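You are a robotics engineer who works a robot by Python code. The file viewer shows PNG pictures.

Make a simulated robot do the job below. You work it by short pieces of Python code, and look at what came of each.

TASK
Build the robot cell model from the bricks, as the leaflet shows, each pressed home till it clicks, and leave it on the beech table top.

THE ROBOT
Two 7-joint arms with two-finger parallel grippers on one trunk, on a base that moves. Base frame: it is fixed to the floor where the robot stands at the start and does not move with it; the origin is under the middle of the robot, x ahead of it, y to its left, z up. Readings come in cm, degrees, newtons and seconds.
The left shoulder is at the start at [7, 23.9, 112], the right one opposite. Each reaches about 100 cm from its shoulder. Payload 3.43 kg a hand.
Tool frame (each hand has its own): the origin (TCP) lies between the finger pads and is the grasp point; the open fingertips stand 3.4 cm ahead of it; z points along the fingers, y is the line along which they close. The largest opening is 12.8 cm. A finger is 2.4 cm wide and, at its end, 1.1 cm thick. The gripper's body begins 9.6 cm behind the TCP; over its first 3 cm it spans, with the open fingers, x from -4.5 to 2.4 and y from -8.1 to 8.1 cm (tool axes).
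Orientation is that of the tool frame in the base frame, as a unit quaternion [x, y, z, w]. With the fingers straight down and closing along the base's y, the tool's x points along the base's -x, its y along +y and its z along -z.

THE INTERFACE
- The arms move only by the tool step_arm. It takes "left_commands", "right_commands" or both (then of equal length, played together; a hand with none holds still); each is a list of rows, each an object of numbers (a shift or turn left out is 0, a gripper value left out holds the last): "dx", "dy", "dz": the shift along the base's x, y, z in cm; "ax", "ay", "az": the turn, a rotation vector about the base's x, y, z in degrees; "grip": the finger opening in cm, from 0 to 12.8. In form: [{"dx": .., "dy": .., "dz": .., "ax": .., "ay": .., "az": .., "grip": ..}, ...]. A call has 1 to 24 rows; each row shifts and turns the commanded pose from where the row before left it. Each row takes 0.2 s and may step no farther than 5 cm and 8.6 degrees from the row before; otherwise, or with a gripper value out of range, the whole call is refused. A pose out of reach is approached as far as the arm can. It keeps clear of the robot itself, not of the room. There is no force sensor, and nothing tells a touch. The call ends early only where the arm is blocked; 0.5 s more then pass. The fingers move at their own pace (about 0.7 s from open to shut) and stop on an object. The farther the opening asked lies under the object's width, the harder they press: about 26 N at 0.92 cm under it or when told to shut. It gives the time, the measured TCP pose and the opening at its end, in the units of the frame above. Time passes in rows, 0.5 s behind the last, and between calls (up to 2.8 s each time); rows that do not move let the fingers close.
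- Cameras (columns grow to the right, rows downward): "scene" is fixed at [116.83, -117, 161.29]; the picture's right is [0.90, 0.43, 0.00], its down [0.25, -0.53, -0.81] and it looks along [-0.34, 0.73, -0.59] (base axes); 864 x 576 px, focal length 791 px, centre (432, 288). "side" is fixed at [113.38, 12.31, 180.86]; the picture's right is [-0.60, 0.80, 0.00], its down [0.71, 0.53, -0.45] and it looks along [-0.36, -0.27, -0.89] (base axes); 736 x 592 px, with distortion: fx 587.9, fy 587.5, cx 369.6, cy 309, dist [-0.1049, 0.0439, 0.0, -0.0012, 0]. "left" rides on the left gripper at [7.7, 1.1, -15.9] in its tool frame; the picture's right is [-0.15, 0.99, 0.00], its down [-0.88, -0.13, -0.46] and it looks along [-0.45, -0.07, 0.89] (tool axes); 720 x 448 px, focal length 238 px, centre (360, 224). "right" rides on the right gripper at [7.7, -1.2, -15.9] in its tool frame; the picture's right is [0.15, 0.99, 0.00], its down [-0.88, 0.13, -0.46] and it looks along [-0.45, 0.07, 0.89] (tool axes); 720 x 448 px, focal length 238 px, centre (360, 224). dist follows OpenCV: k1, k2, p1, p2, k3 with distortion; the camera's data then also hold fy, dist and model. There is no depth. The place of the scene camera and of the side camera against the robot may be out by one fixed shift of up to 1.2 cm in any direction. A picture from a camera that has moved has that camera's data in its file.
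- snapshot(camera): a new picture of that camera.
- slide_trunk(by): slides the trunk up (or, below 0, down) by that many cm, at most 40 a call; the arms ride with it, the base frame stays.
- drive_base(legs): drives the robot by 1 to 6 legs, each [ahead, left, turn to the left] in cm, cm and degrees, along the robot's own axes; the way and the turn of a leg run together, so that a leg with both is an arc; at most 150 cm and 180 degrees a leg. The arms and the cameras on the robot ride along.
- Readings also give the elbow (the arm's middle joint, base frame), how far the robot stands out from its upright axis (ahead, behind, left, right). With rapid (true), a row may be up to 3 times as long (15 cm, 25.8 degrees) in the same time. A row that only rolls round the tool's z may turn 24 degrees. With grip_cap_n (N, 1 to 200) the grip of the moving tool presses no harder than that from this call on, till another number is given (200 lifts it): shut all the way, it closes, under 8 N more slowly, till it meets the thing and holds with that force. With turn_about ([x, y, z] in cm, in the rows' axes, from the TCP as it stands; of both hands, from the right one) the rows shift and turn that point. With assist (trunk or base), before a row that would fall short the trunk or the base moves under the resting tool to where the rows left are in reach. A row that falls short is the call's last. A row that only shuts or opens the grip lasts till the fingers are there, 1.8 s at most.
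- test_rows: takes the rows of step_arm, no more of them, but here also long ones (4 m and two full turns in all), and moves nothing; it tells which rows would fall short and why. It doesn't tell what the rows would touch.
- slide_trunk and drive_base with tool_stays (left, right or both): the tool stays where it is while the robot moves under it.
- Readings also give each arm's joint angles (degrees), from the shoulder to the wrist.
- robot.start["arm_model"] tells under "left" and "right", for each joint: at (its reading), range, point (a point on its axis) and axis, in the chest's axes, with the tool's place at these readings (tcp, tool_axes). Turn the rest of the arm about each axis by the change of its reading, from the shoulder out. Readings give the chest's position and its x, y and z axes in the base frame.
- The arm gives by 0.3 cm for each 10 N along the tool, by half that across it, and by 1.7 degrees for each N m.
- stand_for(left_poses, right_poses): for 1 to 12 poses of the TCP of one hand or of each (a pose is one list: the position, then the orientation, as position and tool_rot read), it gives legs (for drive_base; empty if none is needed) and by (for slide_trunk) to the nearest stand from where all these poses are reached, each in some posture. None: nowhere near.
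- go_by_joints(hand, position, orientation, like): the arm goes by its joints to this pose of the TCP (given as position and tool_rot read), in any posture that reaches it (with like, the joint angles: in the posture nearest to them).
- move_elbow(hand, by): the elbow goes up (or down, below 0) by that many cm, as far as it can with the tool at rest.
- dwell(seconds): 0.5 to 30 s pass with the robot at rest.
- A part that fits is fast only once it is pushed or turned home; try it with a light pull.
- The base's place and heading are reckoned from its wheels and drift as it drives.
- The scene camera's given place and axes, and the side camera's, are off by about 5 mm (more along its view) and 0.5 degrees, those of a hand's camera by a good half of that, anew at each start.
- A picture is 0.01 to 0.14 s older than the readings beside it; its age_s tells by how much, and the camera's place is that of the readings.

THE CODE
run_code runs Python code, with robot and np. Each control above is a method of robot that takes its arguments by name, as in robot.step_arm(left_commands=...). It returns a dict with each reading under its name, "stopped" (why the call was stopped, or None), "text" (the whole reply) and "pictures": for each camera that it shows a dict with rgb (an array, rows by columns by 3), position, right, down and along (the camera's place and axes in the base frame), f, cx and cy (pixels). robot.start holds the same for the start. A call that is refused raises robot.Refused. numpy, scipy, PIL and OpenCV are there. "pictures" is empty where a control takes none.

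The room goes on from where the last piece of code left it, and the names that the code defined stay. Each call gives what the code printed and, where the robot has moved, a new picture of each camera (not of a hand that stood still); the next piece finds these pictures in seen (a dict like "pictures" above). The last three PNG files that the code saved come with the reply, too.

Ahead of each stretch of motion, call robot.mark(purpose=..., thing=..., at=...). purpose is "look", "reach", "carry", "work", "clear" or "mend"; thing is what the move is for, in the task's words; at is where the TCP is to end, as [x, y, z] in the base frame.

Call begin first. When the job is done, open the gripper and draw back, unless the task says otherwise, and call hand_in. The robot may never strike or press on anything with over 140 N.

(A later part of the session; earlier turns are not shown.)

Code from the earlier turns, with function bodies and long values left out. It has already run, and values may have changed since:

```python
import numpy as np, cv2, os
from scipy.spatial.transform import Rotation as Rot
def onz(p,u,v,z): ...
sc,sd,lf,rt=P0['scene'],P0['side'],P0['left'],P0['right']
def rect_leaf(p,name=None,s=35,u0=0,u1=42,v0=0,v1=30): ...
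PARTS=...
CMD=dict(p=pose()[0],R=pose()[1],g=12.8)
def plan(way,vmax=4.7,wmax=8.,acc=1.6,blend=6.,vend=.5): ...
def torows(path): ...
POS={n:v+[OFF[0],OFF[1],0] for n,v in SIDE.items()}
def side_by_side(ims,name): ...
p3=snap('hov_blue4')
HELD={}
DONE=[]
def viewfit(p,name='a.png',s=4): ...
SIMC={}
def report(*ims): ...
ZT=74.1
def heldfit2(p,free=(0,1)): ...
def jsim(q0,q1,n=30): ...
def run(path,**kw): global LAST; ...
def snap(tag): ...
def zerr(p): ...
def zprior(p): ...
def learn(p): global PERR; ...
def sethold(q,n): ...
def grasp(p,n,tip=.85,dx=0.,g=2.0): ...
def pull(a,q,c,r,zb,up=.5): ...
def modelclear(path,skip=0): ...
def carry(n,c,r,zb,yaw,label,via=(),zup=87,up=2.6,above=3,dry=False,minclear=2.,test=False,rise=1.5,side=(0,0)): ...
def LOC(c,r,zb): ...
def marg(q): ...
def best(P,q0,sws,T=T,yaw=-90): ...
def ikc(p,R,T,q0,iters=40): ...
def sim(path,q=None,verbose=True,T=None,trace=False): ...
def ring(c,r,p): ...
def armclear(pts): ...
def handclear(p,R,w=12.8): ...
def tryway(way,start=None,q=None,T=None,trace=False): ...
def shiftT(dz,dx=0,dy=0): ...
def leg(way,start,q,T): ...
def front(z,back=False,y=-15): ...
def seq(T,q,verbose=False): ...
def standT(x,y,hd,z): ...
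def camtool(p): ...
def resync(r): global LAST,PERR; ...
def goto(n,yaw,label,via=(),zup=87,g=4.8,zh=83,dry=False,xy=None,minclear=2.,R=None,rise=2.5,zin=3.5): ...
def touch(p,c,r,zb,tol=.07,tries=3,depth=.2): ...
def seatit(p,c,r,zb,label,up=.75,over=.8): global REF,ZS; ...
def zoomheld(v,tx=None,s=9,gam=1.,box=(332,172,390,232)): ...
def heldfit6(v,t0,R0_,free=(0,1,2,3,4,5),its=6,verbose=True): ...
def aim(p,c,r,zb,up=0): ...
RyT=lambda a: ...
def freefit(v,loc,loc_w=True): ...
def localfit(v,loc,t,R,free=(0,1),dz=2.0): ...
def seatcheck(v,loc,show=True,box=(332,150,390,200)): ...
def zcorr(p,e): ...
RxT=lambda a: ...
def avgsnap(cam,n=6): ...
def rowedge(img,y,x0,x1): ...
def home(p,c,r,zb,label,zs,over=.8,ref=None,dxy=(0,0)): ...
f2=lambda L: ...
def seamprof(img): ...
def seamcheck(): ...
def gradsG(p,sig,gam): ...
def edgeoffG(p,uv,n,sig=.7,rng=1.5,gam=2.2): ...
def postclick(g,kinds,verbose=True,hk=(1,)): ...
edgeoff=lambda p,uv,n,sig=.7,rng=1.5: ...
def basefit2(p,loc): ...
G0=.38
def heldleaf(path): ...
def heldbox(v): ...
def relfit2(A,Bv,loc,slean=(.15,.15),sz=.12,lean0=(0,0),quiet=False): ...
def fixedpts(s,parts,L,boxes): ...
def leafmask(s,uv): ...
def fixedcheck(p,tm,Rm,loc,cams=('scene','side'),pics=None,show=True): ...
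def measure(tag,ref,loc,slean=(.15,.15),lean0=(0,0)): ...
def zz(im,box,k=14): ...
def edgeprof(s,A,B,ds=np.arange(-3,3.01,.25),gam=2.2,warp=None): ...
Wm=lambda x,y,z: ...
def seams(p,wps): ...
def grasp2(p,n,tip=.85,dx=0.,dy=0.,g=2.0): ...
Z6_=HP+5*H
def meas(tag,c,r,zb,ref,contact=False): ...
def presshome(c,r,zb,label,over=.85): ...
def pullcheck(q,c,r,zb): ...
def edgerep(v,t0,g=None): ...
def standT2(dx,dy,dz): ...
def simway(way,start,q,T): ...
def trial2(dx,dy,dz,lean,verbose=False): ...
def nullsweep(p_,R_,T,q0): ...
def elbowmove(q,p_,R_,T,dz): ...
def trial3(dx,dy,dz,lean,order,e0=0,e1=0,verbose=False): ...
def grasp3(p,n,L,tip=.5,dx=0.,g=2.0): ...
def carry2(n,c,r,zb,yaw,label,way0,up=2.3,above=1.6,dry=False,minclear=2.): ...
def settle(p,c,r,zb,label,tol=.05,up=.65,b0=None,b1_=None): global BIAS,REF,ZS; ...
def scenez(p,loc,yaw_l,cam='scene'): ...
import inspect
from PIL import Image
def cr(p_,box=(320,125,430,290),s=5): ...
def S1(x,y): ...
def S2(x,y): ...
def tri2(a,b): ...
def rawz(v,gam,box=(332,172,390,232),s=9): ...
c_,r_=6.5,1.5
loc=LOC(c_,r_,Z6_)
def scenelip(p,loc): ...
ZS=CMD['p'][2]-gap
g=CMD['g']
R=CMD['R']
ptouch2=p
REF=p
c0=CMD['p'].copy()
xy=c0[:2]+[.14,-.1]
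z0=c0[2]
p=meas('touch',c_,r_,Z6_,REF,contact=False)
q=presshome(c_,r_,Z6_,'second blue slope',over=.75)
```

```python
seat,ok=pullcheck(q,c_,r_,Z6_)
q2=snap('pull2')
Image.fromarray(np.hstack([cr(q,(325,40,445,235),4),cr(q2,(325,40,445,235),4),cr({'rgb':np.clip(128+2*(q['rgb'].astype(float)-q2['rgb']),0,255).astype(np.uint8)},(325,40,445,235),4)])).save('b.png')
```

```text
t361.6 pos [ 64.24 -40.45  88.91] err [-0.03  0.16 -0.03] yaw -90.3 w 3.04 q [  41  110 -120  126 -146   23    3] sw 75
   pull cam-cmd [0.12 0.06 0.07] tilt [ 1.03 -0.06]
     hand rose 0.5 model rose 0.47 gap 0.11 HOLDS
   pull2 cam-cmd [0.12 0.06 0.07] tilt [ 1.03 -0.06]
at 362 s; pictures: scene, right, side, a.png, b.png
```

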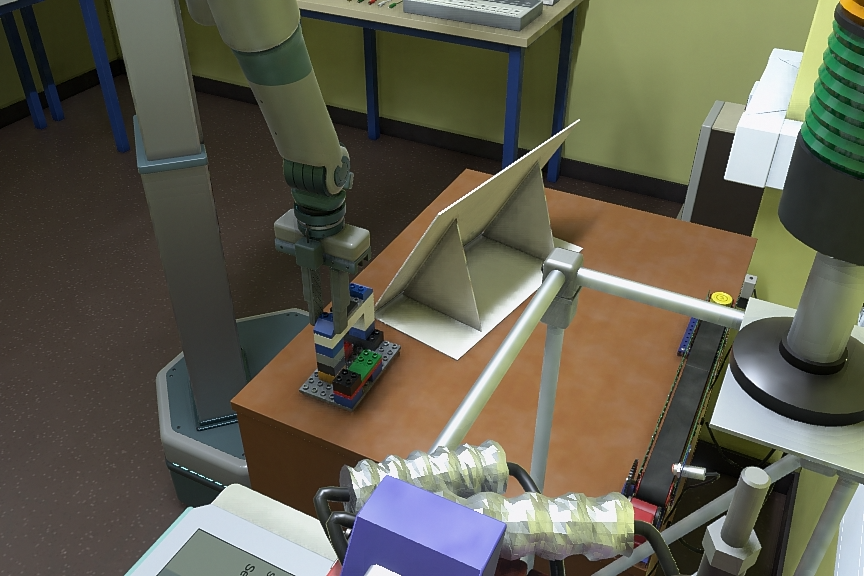

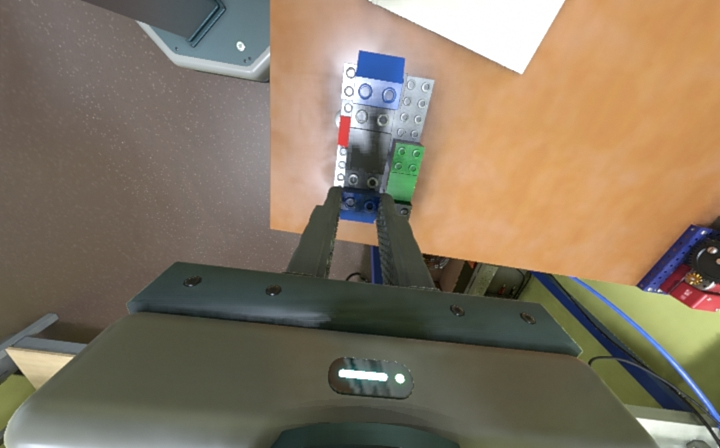

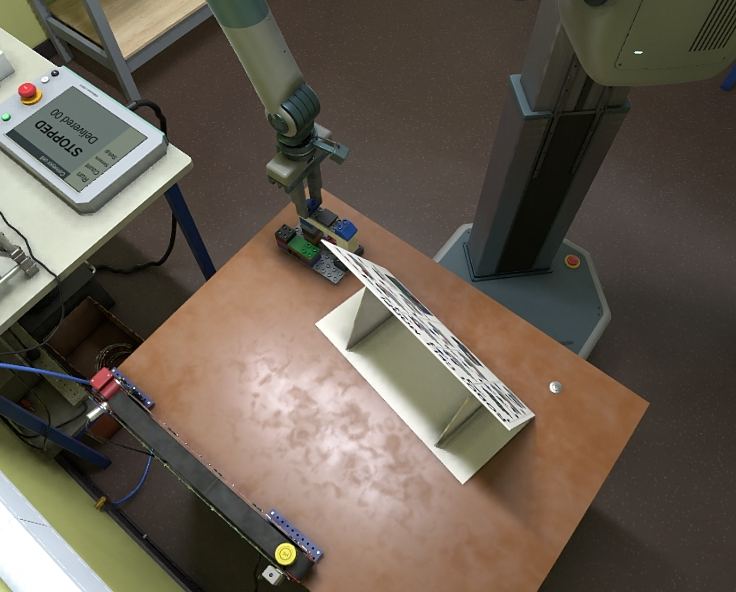

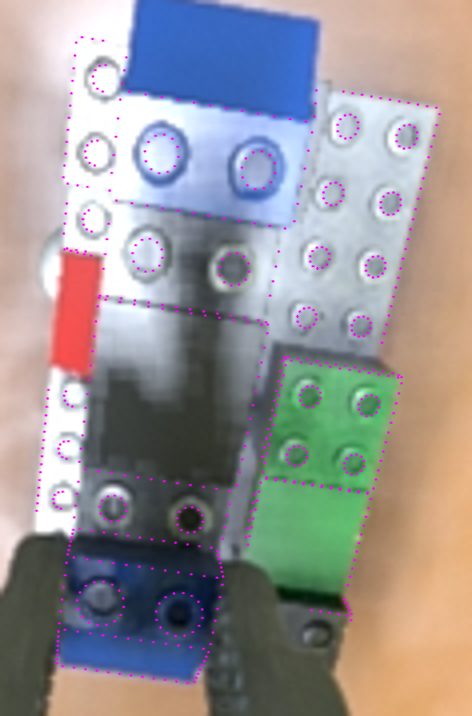

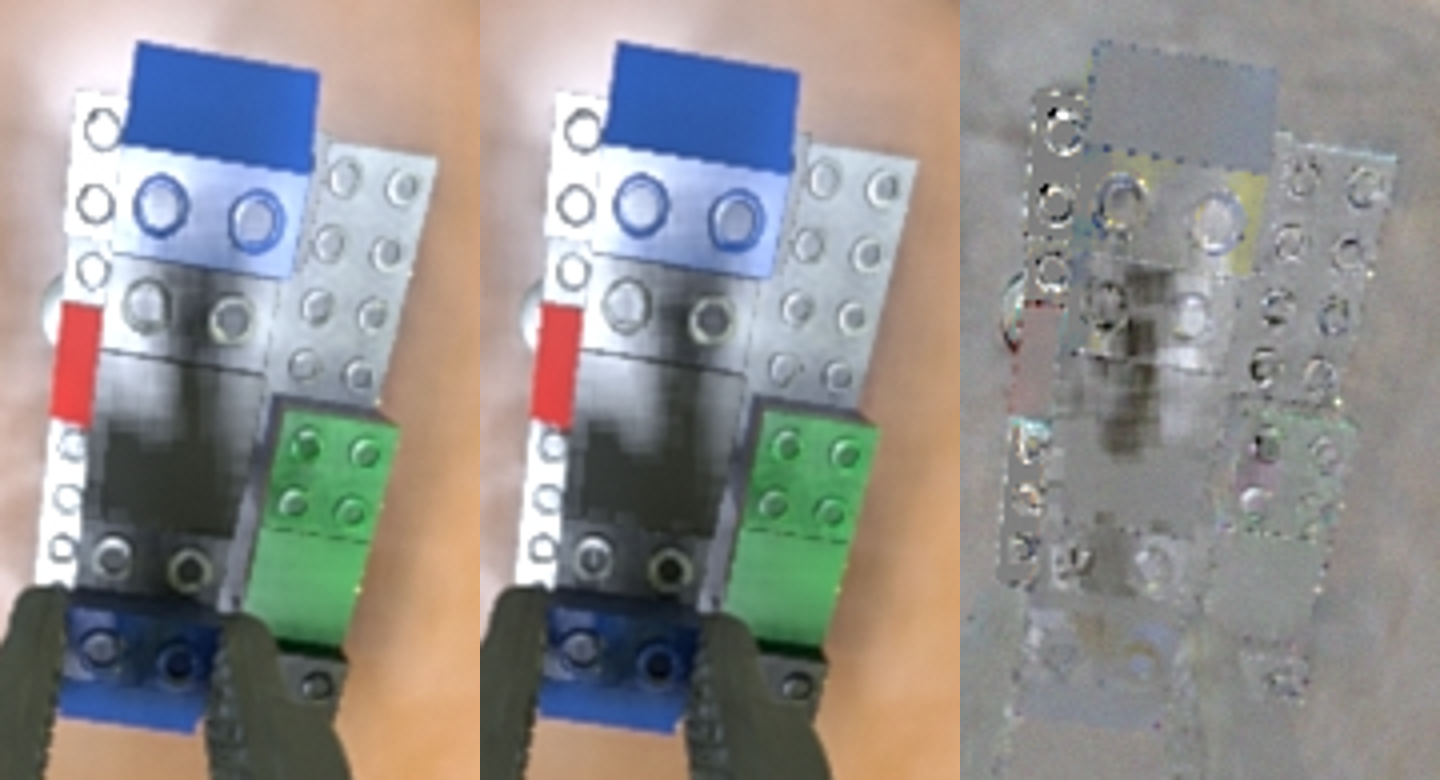

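```python
pc=dict(position=q2['position'],right=q2['right'],down=q2['down'],along=q2['along'],f=q2['f'],cx=q2['cx'],cy=q2['cy'])
for uv in [(335.3,119),(339,110.5),(338,125)]:
    print(uv,onz(pc,*uv,ZT+.1))
for uv in [(523,72),(380,3),(450,37),(270,228),(270,100)]:
    print(uv,onz(pc,*uv,ZT+.1))
sd=avgsnap('side',4)
for uv in [(549,387),(562,387),(555.5,381),(555.5,393)]: print('other cap',onz(sd,*uv,ZT+.75))
Image.fromarray(np.hstack([cr({'rgb':sd['rgb'].astype(np.uint8)},(535,367,575,407),12),cr(q2,(320,98,360,138),12)])).save('a.png')
print(POS['base'],CMD['p'],seat)
```

```text
(335.3, 119) [ 60.54 -34.93  74.2 ]
(339, 110.5) [ 60.88 -33.96  74.2 ]
(338, 125) [ 60.92 -35.54  74.2 ]
(523, 72) [ 80.31 -27.38  74.2 ]
(380, 3) [ 63.91 -23.87  74.2 ]
(450, 37) [ 71.55 -25.52  74.2 ]
(270, 228) [ 52.48 -50.8   74.2 ]
(270, 100) [ 52.92 -33.99  74.2 ]
other cap [62.87 17.56 74.85]
other cap [61.37 19.61 74.85]
other cap [61.04 17.99 74.85]
other cap [63.19 19.17 74.85]
[ 65.71 -37.64  89.68] [ 64.27 -40.61  88.94] [ 64.27 -40.61  88.38]
at 362 s; pictures: a.png
```

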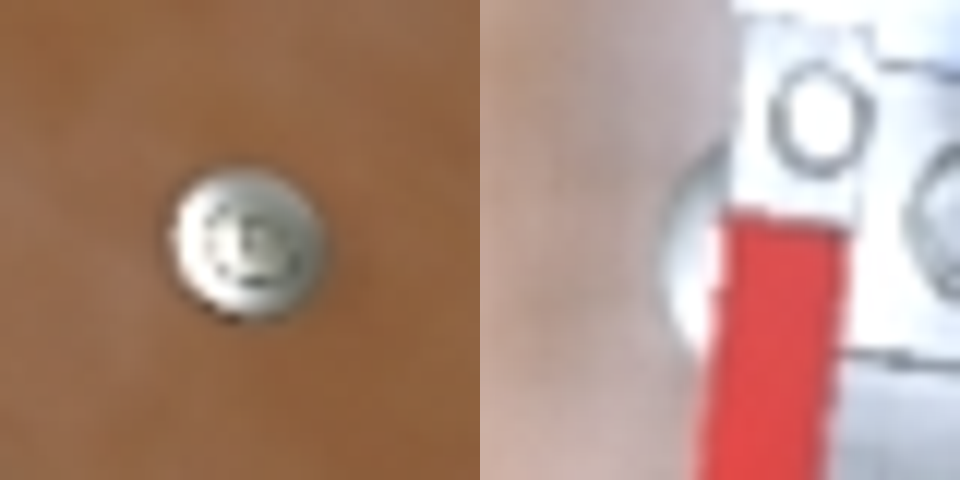

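```python
c0=CMD['p'].copy();g=CMD['g']
Rn=Rot.from_rotvec(np.radians([-1.4,-.15,0])).as_matrix()@CMD['R']
tgt=np.r_[c0[:2]+[3.1,-.2],88.18]
path=plan([(c0+[.5,0,.35],None,None),(np.r_[tgt[:2]-[.3,0],c0[2]+.35],Rn,None),(tgt,None,None)],vmax=1.2,acc=.6,blend=.8,vend=.2)
sim(path);print(len(path),[np.round(x[0],2) for x in path]);assert min(SIMC.values())>3
robot.mark(purpose='carry',thing='robot cell model',at=[float(x) for x in tgt])
run(path);p=snap('setdown')
POS['base']=POS['base']+[3.1,-.55,0]
t,Rm=basefit2(p,loc);print(t,np.degrees(Rm[:2,2]),POS['base']);viewfit(p)
```

```text
rows 5 clear {'up': 34.3, 'fore': 15.1, 'fing': 13.2, 'body': 10.9, 'cam': 8.3, 'fl': 11.9} margin 19 j 4 end q [  36  107 -113  122 -139   24   -1] sw 73 err 0.0
5 [array([ 65.09, -40.65,  89.27]), array([ 66.12, -40.73,  89.29]), array([ 66.99, -40.8 ,  89.05]), array([ 67.29, -40.81,  88.49]), array([ 67.37, -40.81,  88.18])]
t363.3 pos [ 67.23 -40.79  88.32] err [-0.14  0.02  0.14] yaw -90.6 w 3.04 q [  36  108 -114  122 -140   23   -1] sw 73
   setdown cam-cmd [-0.07 -0.    0.31] tilt [0.65 0.85]
[ 68.92 -38.    74.09] [-0.25 -0.49] [ 68.92 -38.    89.7 ]
at 363 s; pictures: scene, right, side, a.png
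```

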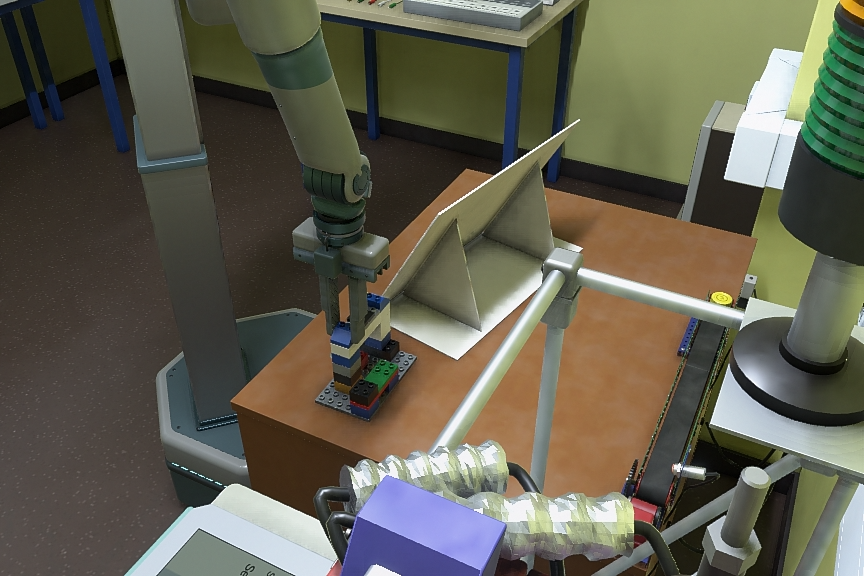

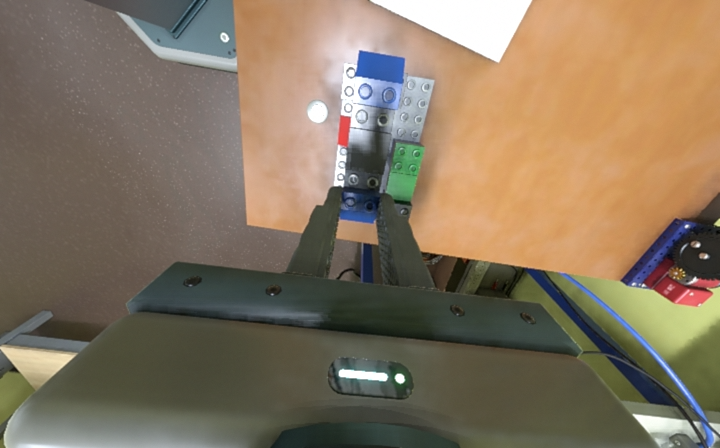

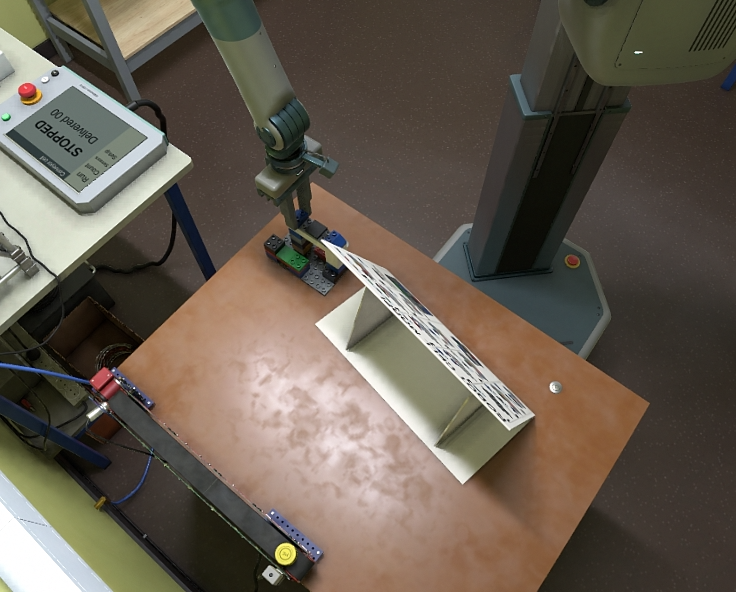

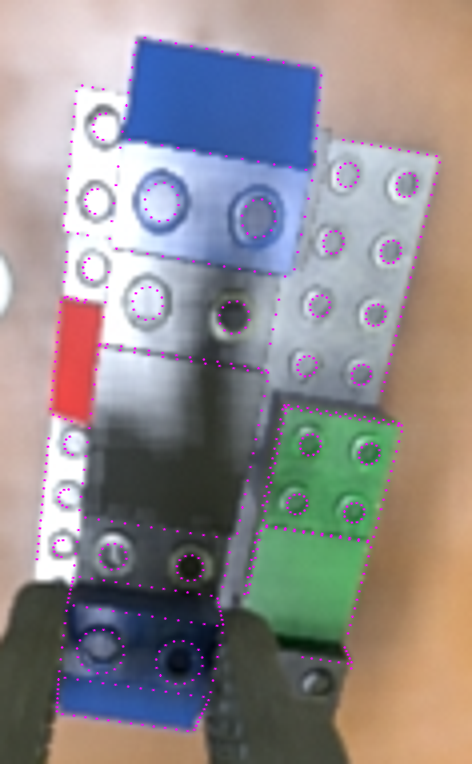

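```python
c0=CMD['p'].copy()
held_save=dict(HELD)
end=np.array([70.,-46.,100.])
way=[(c0+[0,0,5.5],CMD['R'],None),(end,None,None)]
gs=CMD['g'];CMD['g']=6.;HELD.clear()
path=plan(way,wmax=8.4);sim(path,trace=True);print(modelclear(path,skip=0))
tr_=robot.test_rows(right_commands=torows(path))['text'];print(tr_)
CMD['g']=gs;HELD.update(held_save)
if min(SIMC.values())>3 and 'every row' in tr_:
    robot.mark(purpose='clear',thing='robot cell model',at=[float(x) for x in end])
    LAST=robot.step_arm(right_commands=[dict(grip=6.0)]);CMD['g']=6.
    DONE.append(('bs1',PARTS['bs1'][0],loc,180));HELD.clear()
    run(path);p=snap('final')
```

```text
[ 67.37 -40.81  89.61] -91 [  34  109 -111  123 -137   24   -3] [ 64.92 -50.72 145.25] 0.0 8.9
     [ 67.56 -41.19  92.37] -91 [  30  113 -106  125 -132   23   -8] [ 64.03 -50.51 148.09] 0.0 10.5
     [ 68.32 -42.69  95.65] -91 [  23  117 -100  125 -124   18  -15] [ 63.72 -49.2  151.96] 0.0 13.1
     [ 69.13 -44.28  97.9 ] -91 [  14  120  -95  124 -116   12  -22] [ 64.67 -47.06 154.82] 0.0 15.3
     [ 69.71 -45.43  99.3 ] -91 [   5  122  -91  123 -109    5  -27] [ 66.46 -44.51 156.54] 0.0 16.8
     [ 70. -46. 100.] -91 [  -2  123  -89  122 -107    0  -28] [ 68.02 -42.55 157.22] 0.0 17.6
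rows 6 clear {'up': 35.6, 'fore': 16.0, 'fing': 12.9, 'body': 11.0, 'cam': 8.9, 'fl': 12.3} margin 19 j 4 end q [  -2  123  -89  122 -107    0  -28] sw 91 err 0.0
0.3
every row is in reach
t367.1 pos [ 70.2  -46.08 100.04] err [ 0.2  -0.08  0.04] yaw -90.5 w 6.08 q [  -5  123  -88  122 -115   -2  -19] sw 94
   final cam-cmd [ 0.24 -0.03  0.08] tilt [1.25 0.98]
at 367 s; pictures: scene, right, side
```

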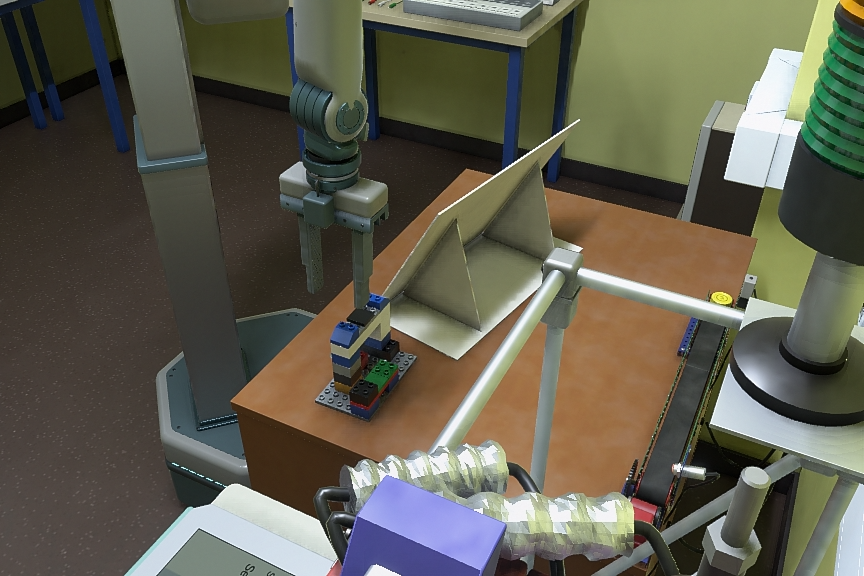

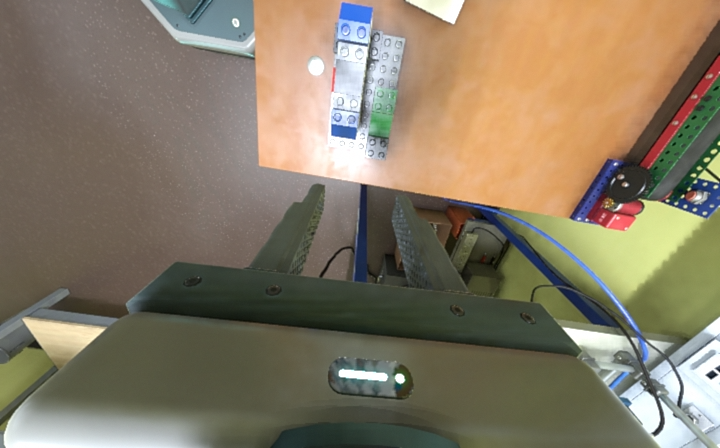

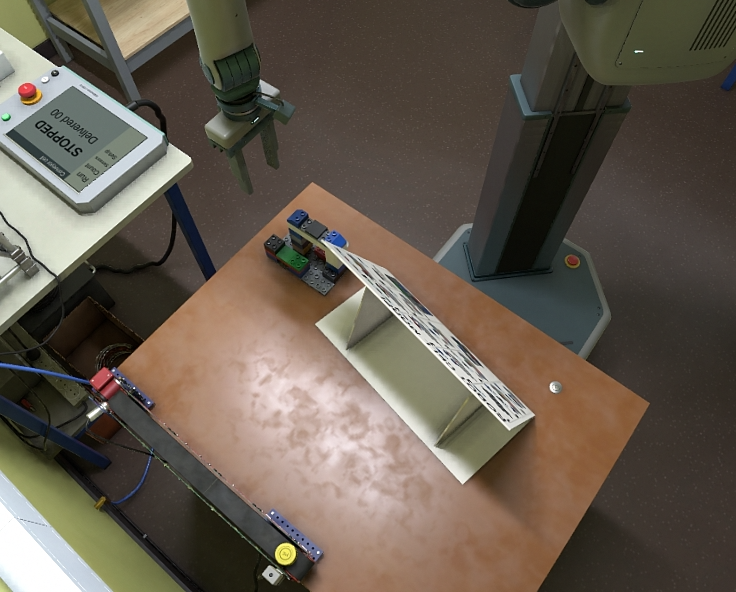

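```python
import os,glob
print(sorted(glob.glob('*.png')),sorted(glob.glob('*.jpg')))
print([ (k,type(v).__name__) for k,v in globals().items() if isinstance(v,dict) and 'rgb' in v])
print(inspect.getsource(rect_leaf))
s1=avgsnap('scene',8)['rgb'];s2=avgsnap('side',8)['rgb']
def up(a,box,k,gam=.8):
    x0,y0,x1,y1=box;return cv2.resize((255*(np.asarray(a,float)[y0:y1,x0:x1]/255)**gam).astype(np.uint8),None,fx=k,fy=k,interpolation=cv2.INTER_CUBIC)
Image.fromarray(np.hstack([up(s1,(305,283,425,428),6),up(s2,(250,180,370,325),6)])).save('a.png')
st=robot.start['pictures']
Image.fromarray(np.vstack([np.hstack([st['scene']['rgb'][:576],st['side']['rgb'][:576]]),np.hstack([s1[:576],s2[:576]]).astype(np.uint8)])).save('b.png')
print([(d[0],np.round(d[2],2).tolist(),d[3]) for d in DONE])
```

```text
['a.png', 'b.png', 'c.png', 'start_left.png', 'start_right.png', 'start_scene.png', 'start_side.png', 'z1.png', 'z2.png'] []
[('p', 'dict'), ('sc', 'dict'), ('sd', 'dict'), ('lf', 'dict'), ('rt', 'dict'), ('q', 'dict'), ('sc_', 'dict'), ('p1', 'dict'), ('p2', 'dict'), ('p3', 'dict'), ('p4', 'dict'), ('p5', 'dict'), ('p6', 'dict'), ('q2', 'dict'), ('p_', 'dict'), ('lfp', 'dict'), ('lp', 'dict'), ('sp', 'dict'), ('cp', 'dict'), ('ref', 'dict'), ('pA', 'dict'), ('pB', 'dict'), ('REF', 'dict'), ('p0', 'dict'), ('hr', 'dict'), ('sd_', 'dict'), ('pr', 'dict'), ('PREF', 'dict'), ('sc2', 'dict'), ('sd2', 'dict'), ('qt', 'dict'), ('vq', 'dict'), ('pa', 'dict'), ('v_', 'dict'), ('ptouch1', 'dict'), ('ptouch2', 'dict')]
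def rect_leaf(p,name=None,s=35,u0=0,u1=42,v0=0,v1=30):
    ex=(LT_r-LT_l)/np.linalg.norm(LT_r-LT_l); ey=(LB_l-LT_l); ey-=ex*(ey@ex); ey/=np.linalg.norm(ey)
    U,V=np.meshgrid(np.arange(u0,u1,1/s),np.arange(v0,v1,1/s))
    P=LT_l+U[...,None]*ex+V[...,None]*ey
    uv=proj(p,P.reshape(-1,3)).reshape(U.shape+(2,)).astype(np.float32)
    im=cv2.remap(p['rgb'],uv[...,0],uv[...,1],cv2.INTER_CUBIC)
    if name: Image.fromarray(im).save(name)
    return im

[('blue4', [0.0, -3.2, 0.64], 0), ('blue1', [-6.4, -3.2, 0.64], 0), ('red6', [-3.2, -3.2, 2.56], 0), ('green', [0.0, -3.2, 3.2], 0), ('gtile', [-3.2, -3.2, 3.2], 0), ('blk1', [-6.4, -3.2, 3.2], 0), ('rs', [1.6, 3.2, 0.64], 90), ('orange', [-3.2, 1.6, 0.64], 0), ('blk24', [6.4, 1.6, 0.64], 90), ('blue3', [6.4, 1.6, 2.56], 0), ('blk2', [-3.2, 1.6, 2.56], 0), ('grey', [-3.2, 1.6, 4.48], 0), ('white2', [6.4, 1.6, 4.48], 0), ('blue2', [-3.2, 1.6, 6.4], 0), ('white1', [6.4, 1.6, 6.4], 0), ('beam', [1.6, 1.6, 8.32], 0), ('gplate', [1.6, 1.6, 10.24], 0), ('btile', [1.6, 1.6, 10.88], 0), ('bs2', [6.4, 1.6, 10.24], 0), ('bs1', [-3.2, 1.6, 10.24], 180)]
at 367 s; pictures: a.png, b.png
```

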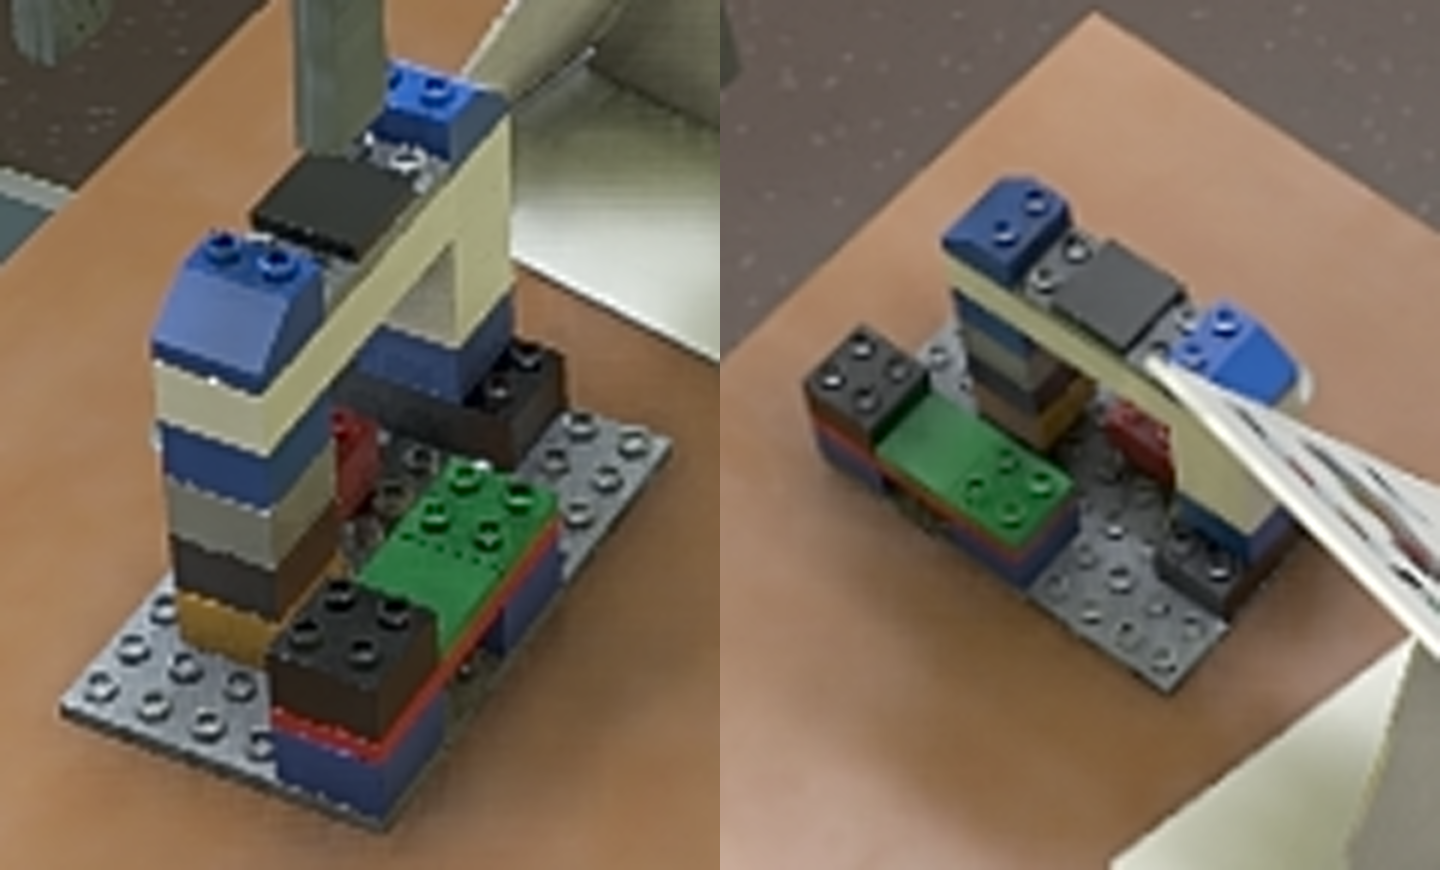

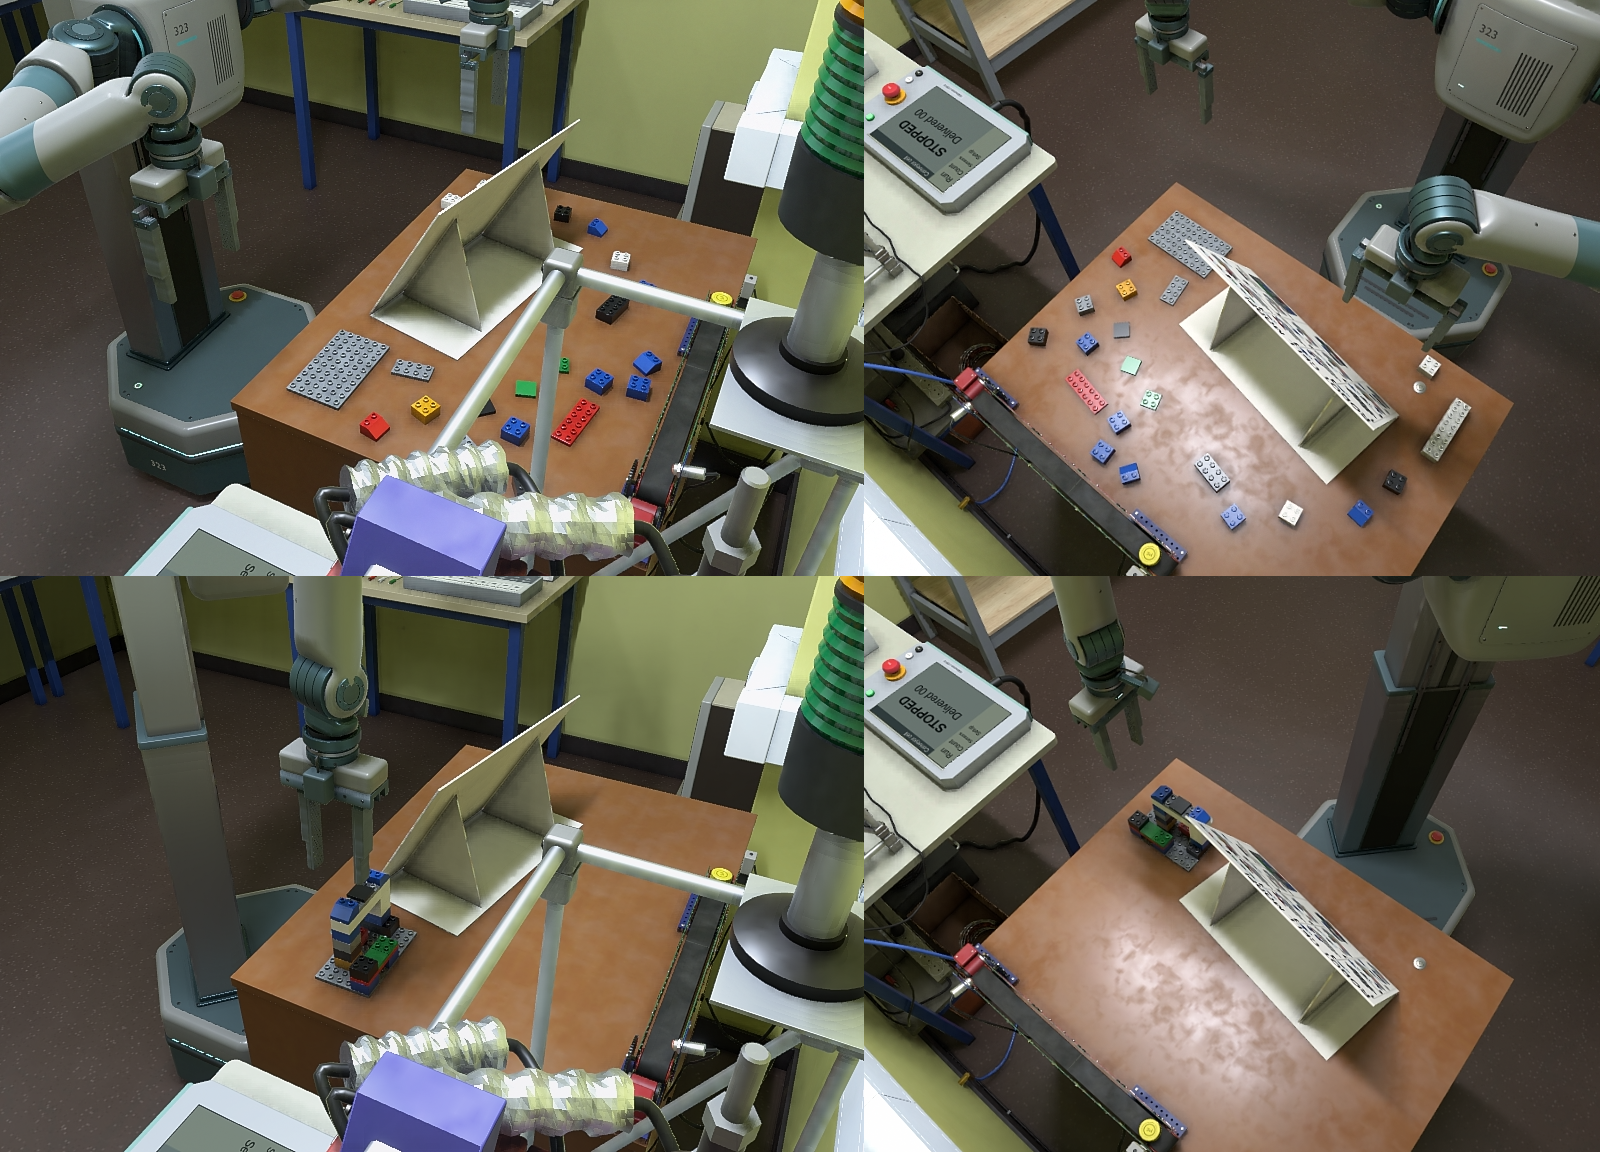

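```python
ims=[]
for nm in ['lf','lfp','lp','p1','p2','p3','p4','p5','p6','rt']:
    v_=globals()[nm]
    try:
        im=rect_leaf(dict(v_,rgb=np.asarray(v_['rgb']).astype(np.uint8)),s=9);ims.append(im);print(nm,np.round(v_['position'],0),im.shape)
    except Exception as e: print(nm,e)
while len(ims)%4: ims.append(np.zeros_like(ims[0]))
Image.fromarray(np.vstack([np.hstack(ims[i:i+4]) for i in range(0,len(ims),4)])).save('a.png')
```

```text
lf [ 61.   8. 120.] (270, 378, 3)
lfp [ 58.  46. 138.] (270, 378, 3)
lp [ 58.  46. 138.] (270, 378, 3)
p1 [96.  4. 94.] (270, 378, 3)
p2 [96.  4. 94.] (270, 378, 3)
p3 [ 59. -39.  98.] (270, 378, 3)
p4 [ 59. -39.  96.] (270, 378, 3)
p5 [ 59. -39.  95.] (270, 378, 3)
p6 [ 59. -39.  95.] (270, 378, 3)
rt [ 42. -51. 116.] (270, 378, 3)
at 367 s; pictures: a.png
```

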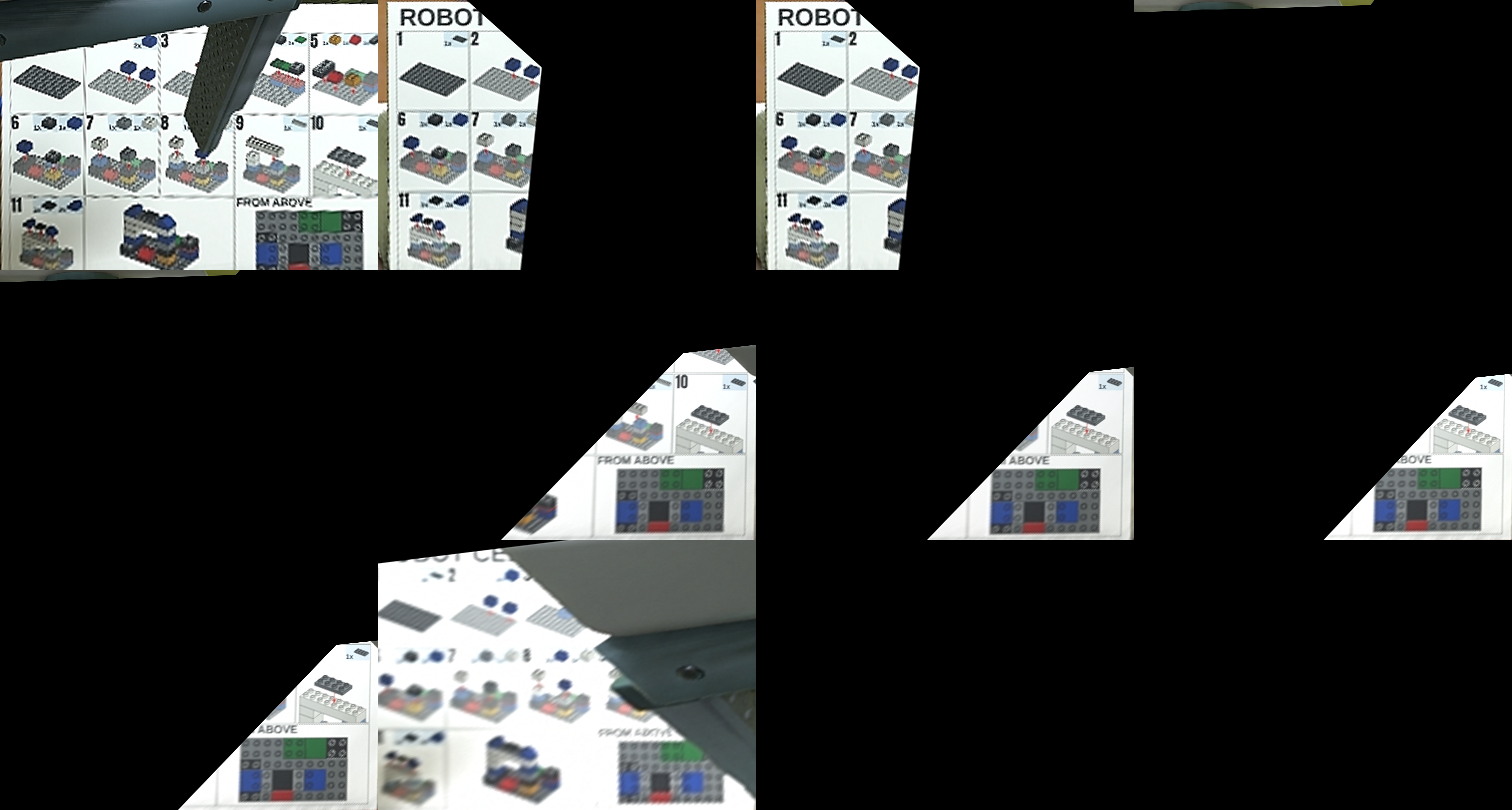

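```python
A=rect_leaf(dict(p3,rgb=np.asarray(p3['rgb']).astype(np.uint8)),s=55,u0=25,u1=41,v0=20,v1=31)
A=(255*(A/255.)**.8).astype(np.uint8)
h=avgsnap('right',6)['rgb'][0:170,305:420].astype(np.uint8);h=cv2.resize(np.rot90(h,1).copy(),None,fx=5,fy=5,interpolation=cv2.INTER_CUBIC)
B=rect_leaf(dict(lf,rgb=np.asarray(lf['rgb']).astype(np.uint8)),s=50,u0=1,u1=25,v0=21,v1=32)
side_by_side([A,h],'a.png');Image.fromarray(B).save('b.png')
```

```text
at 367 s; pictures: a.png, b.png
```

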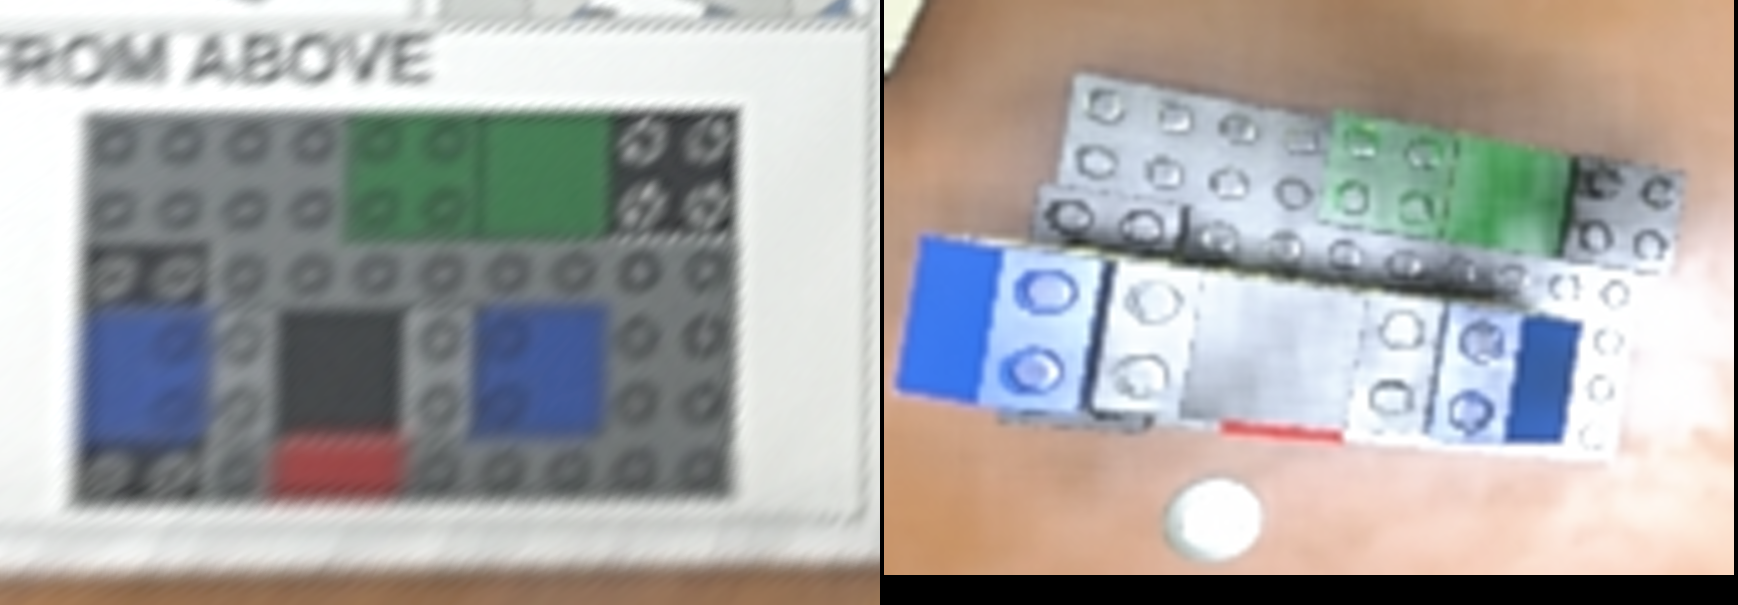

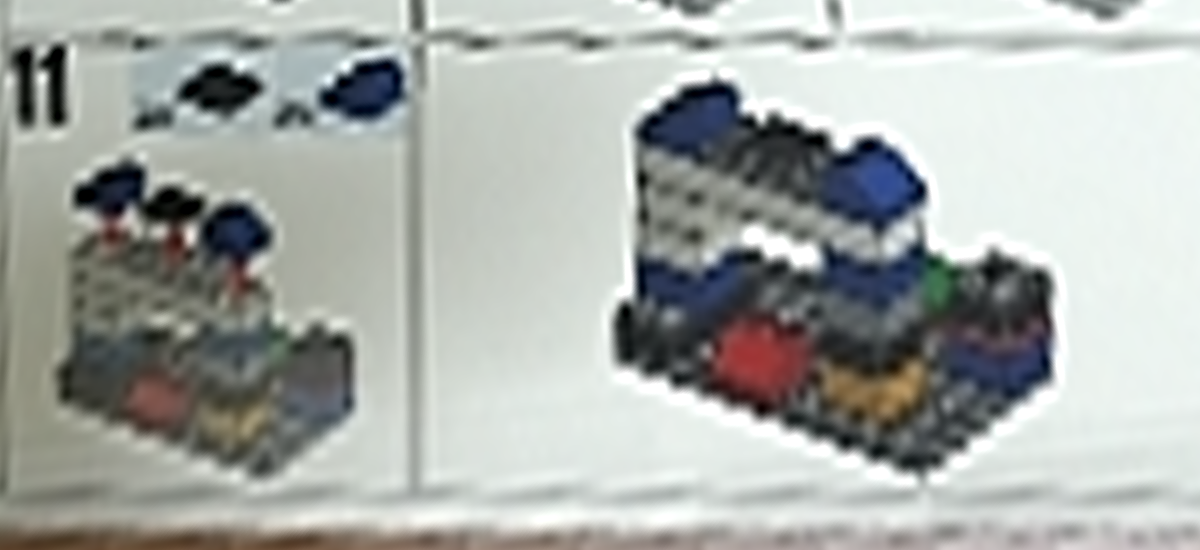

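Request:
hand_in()

```text
Handed in.
```

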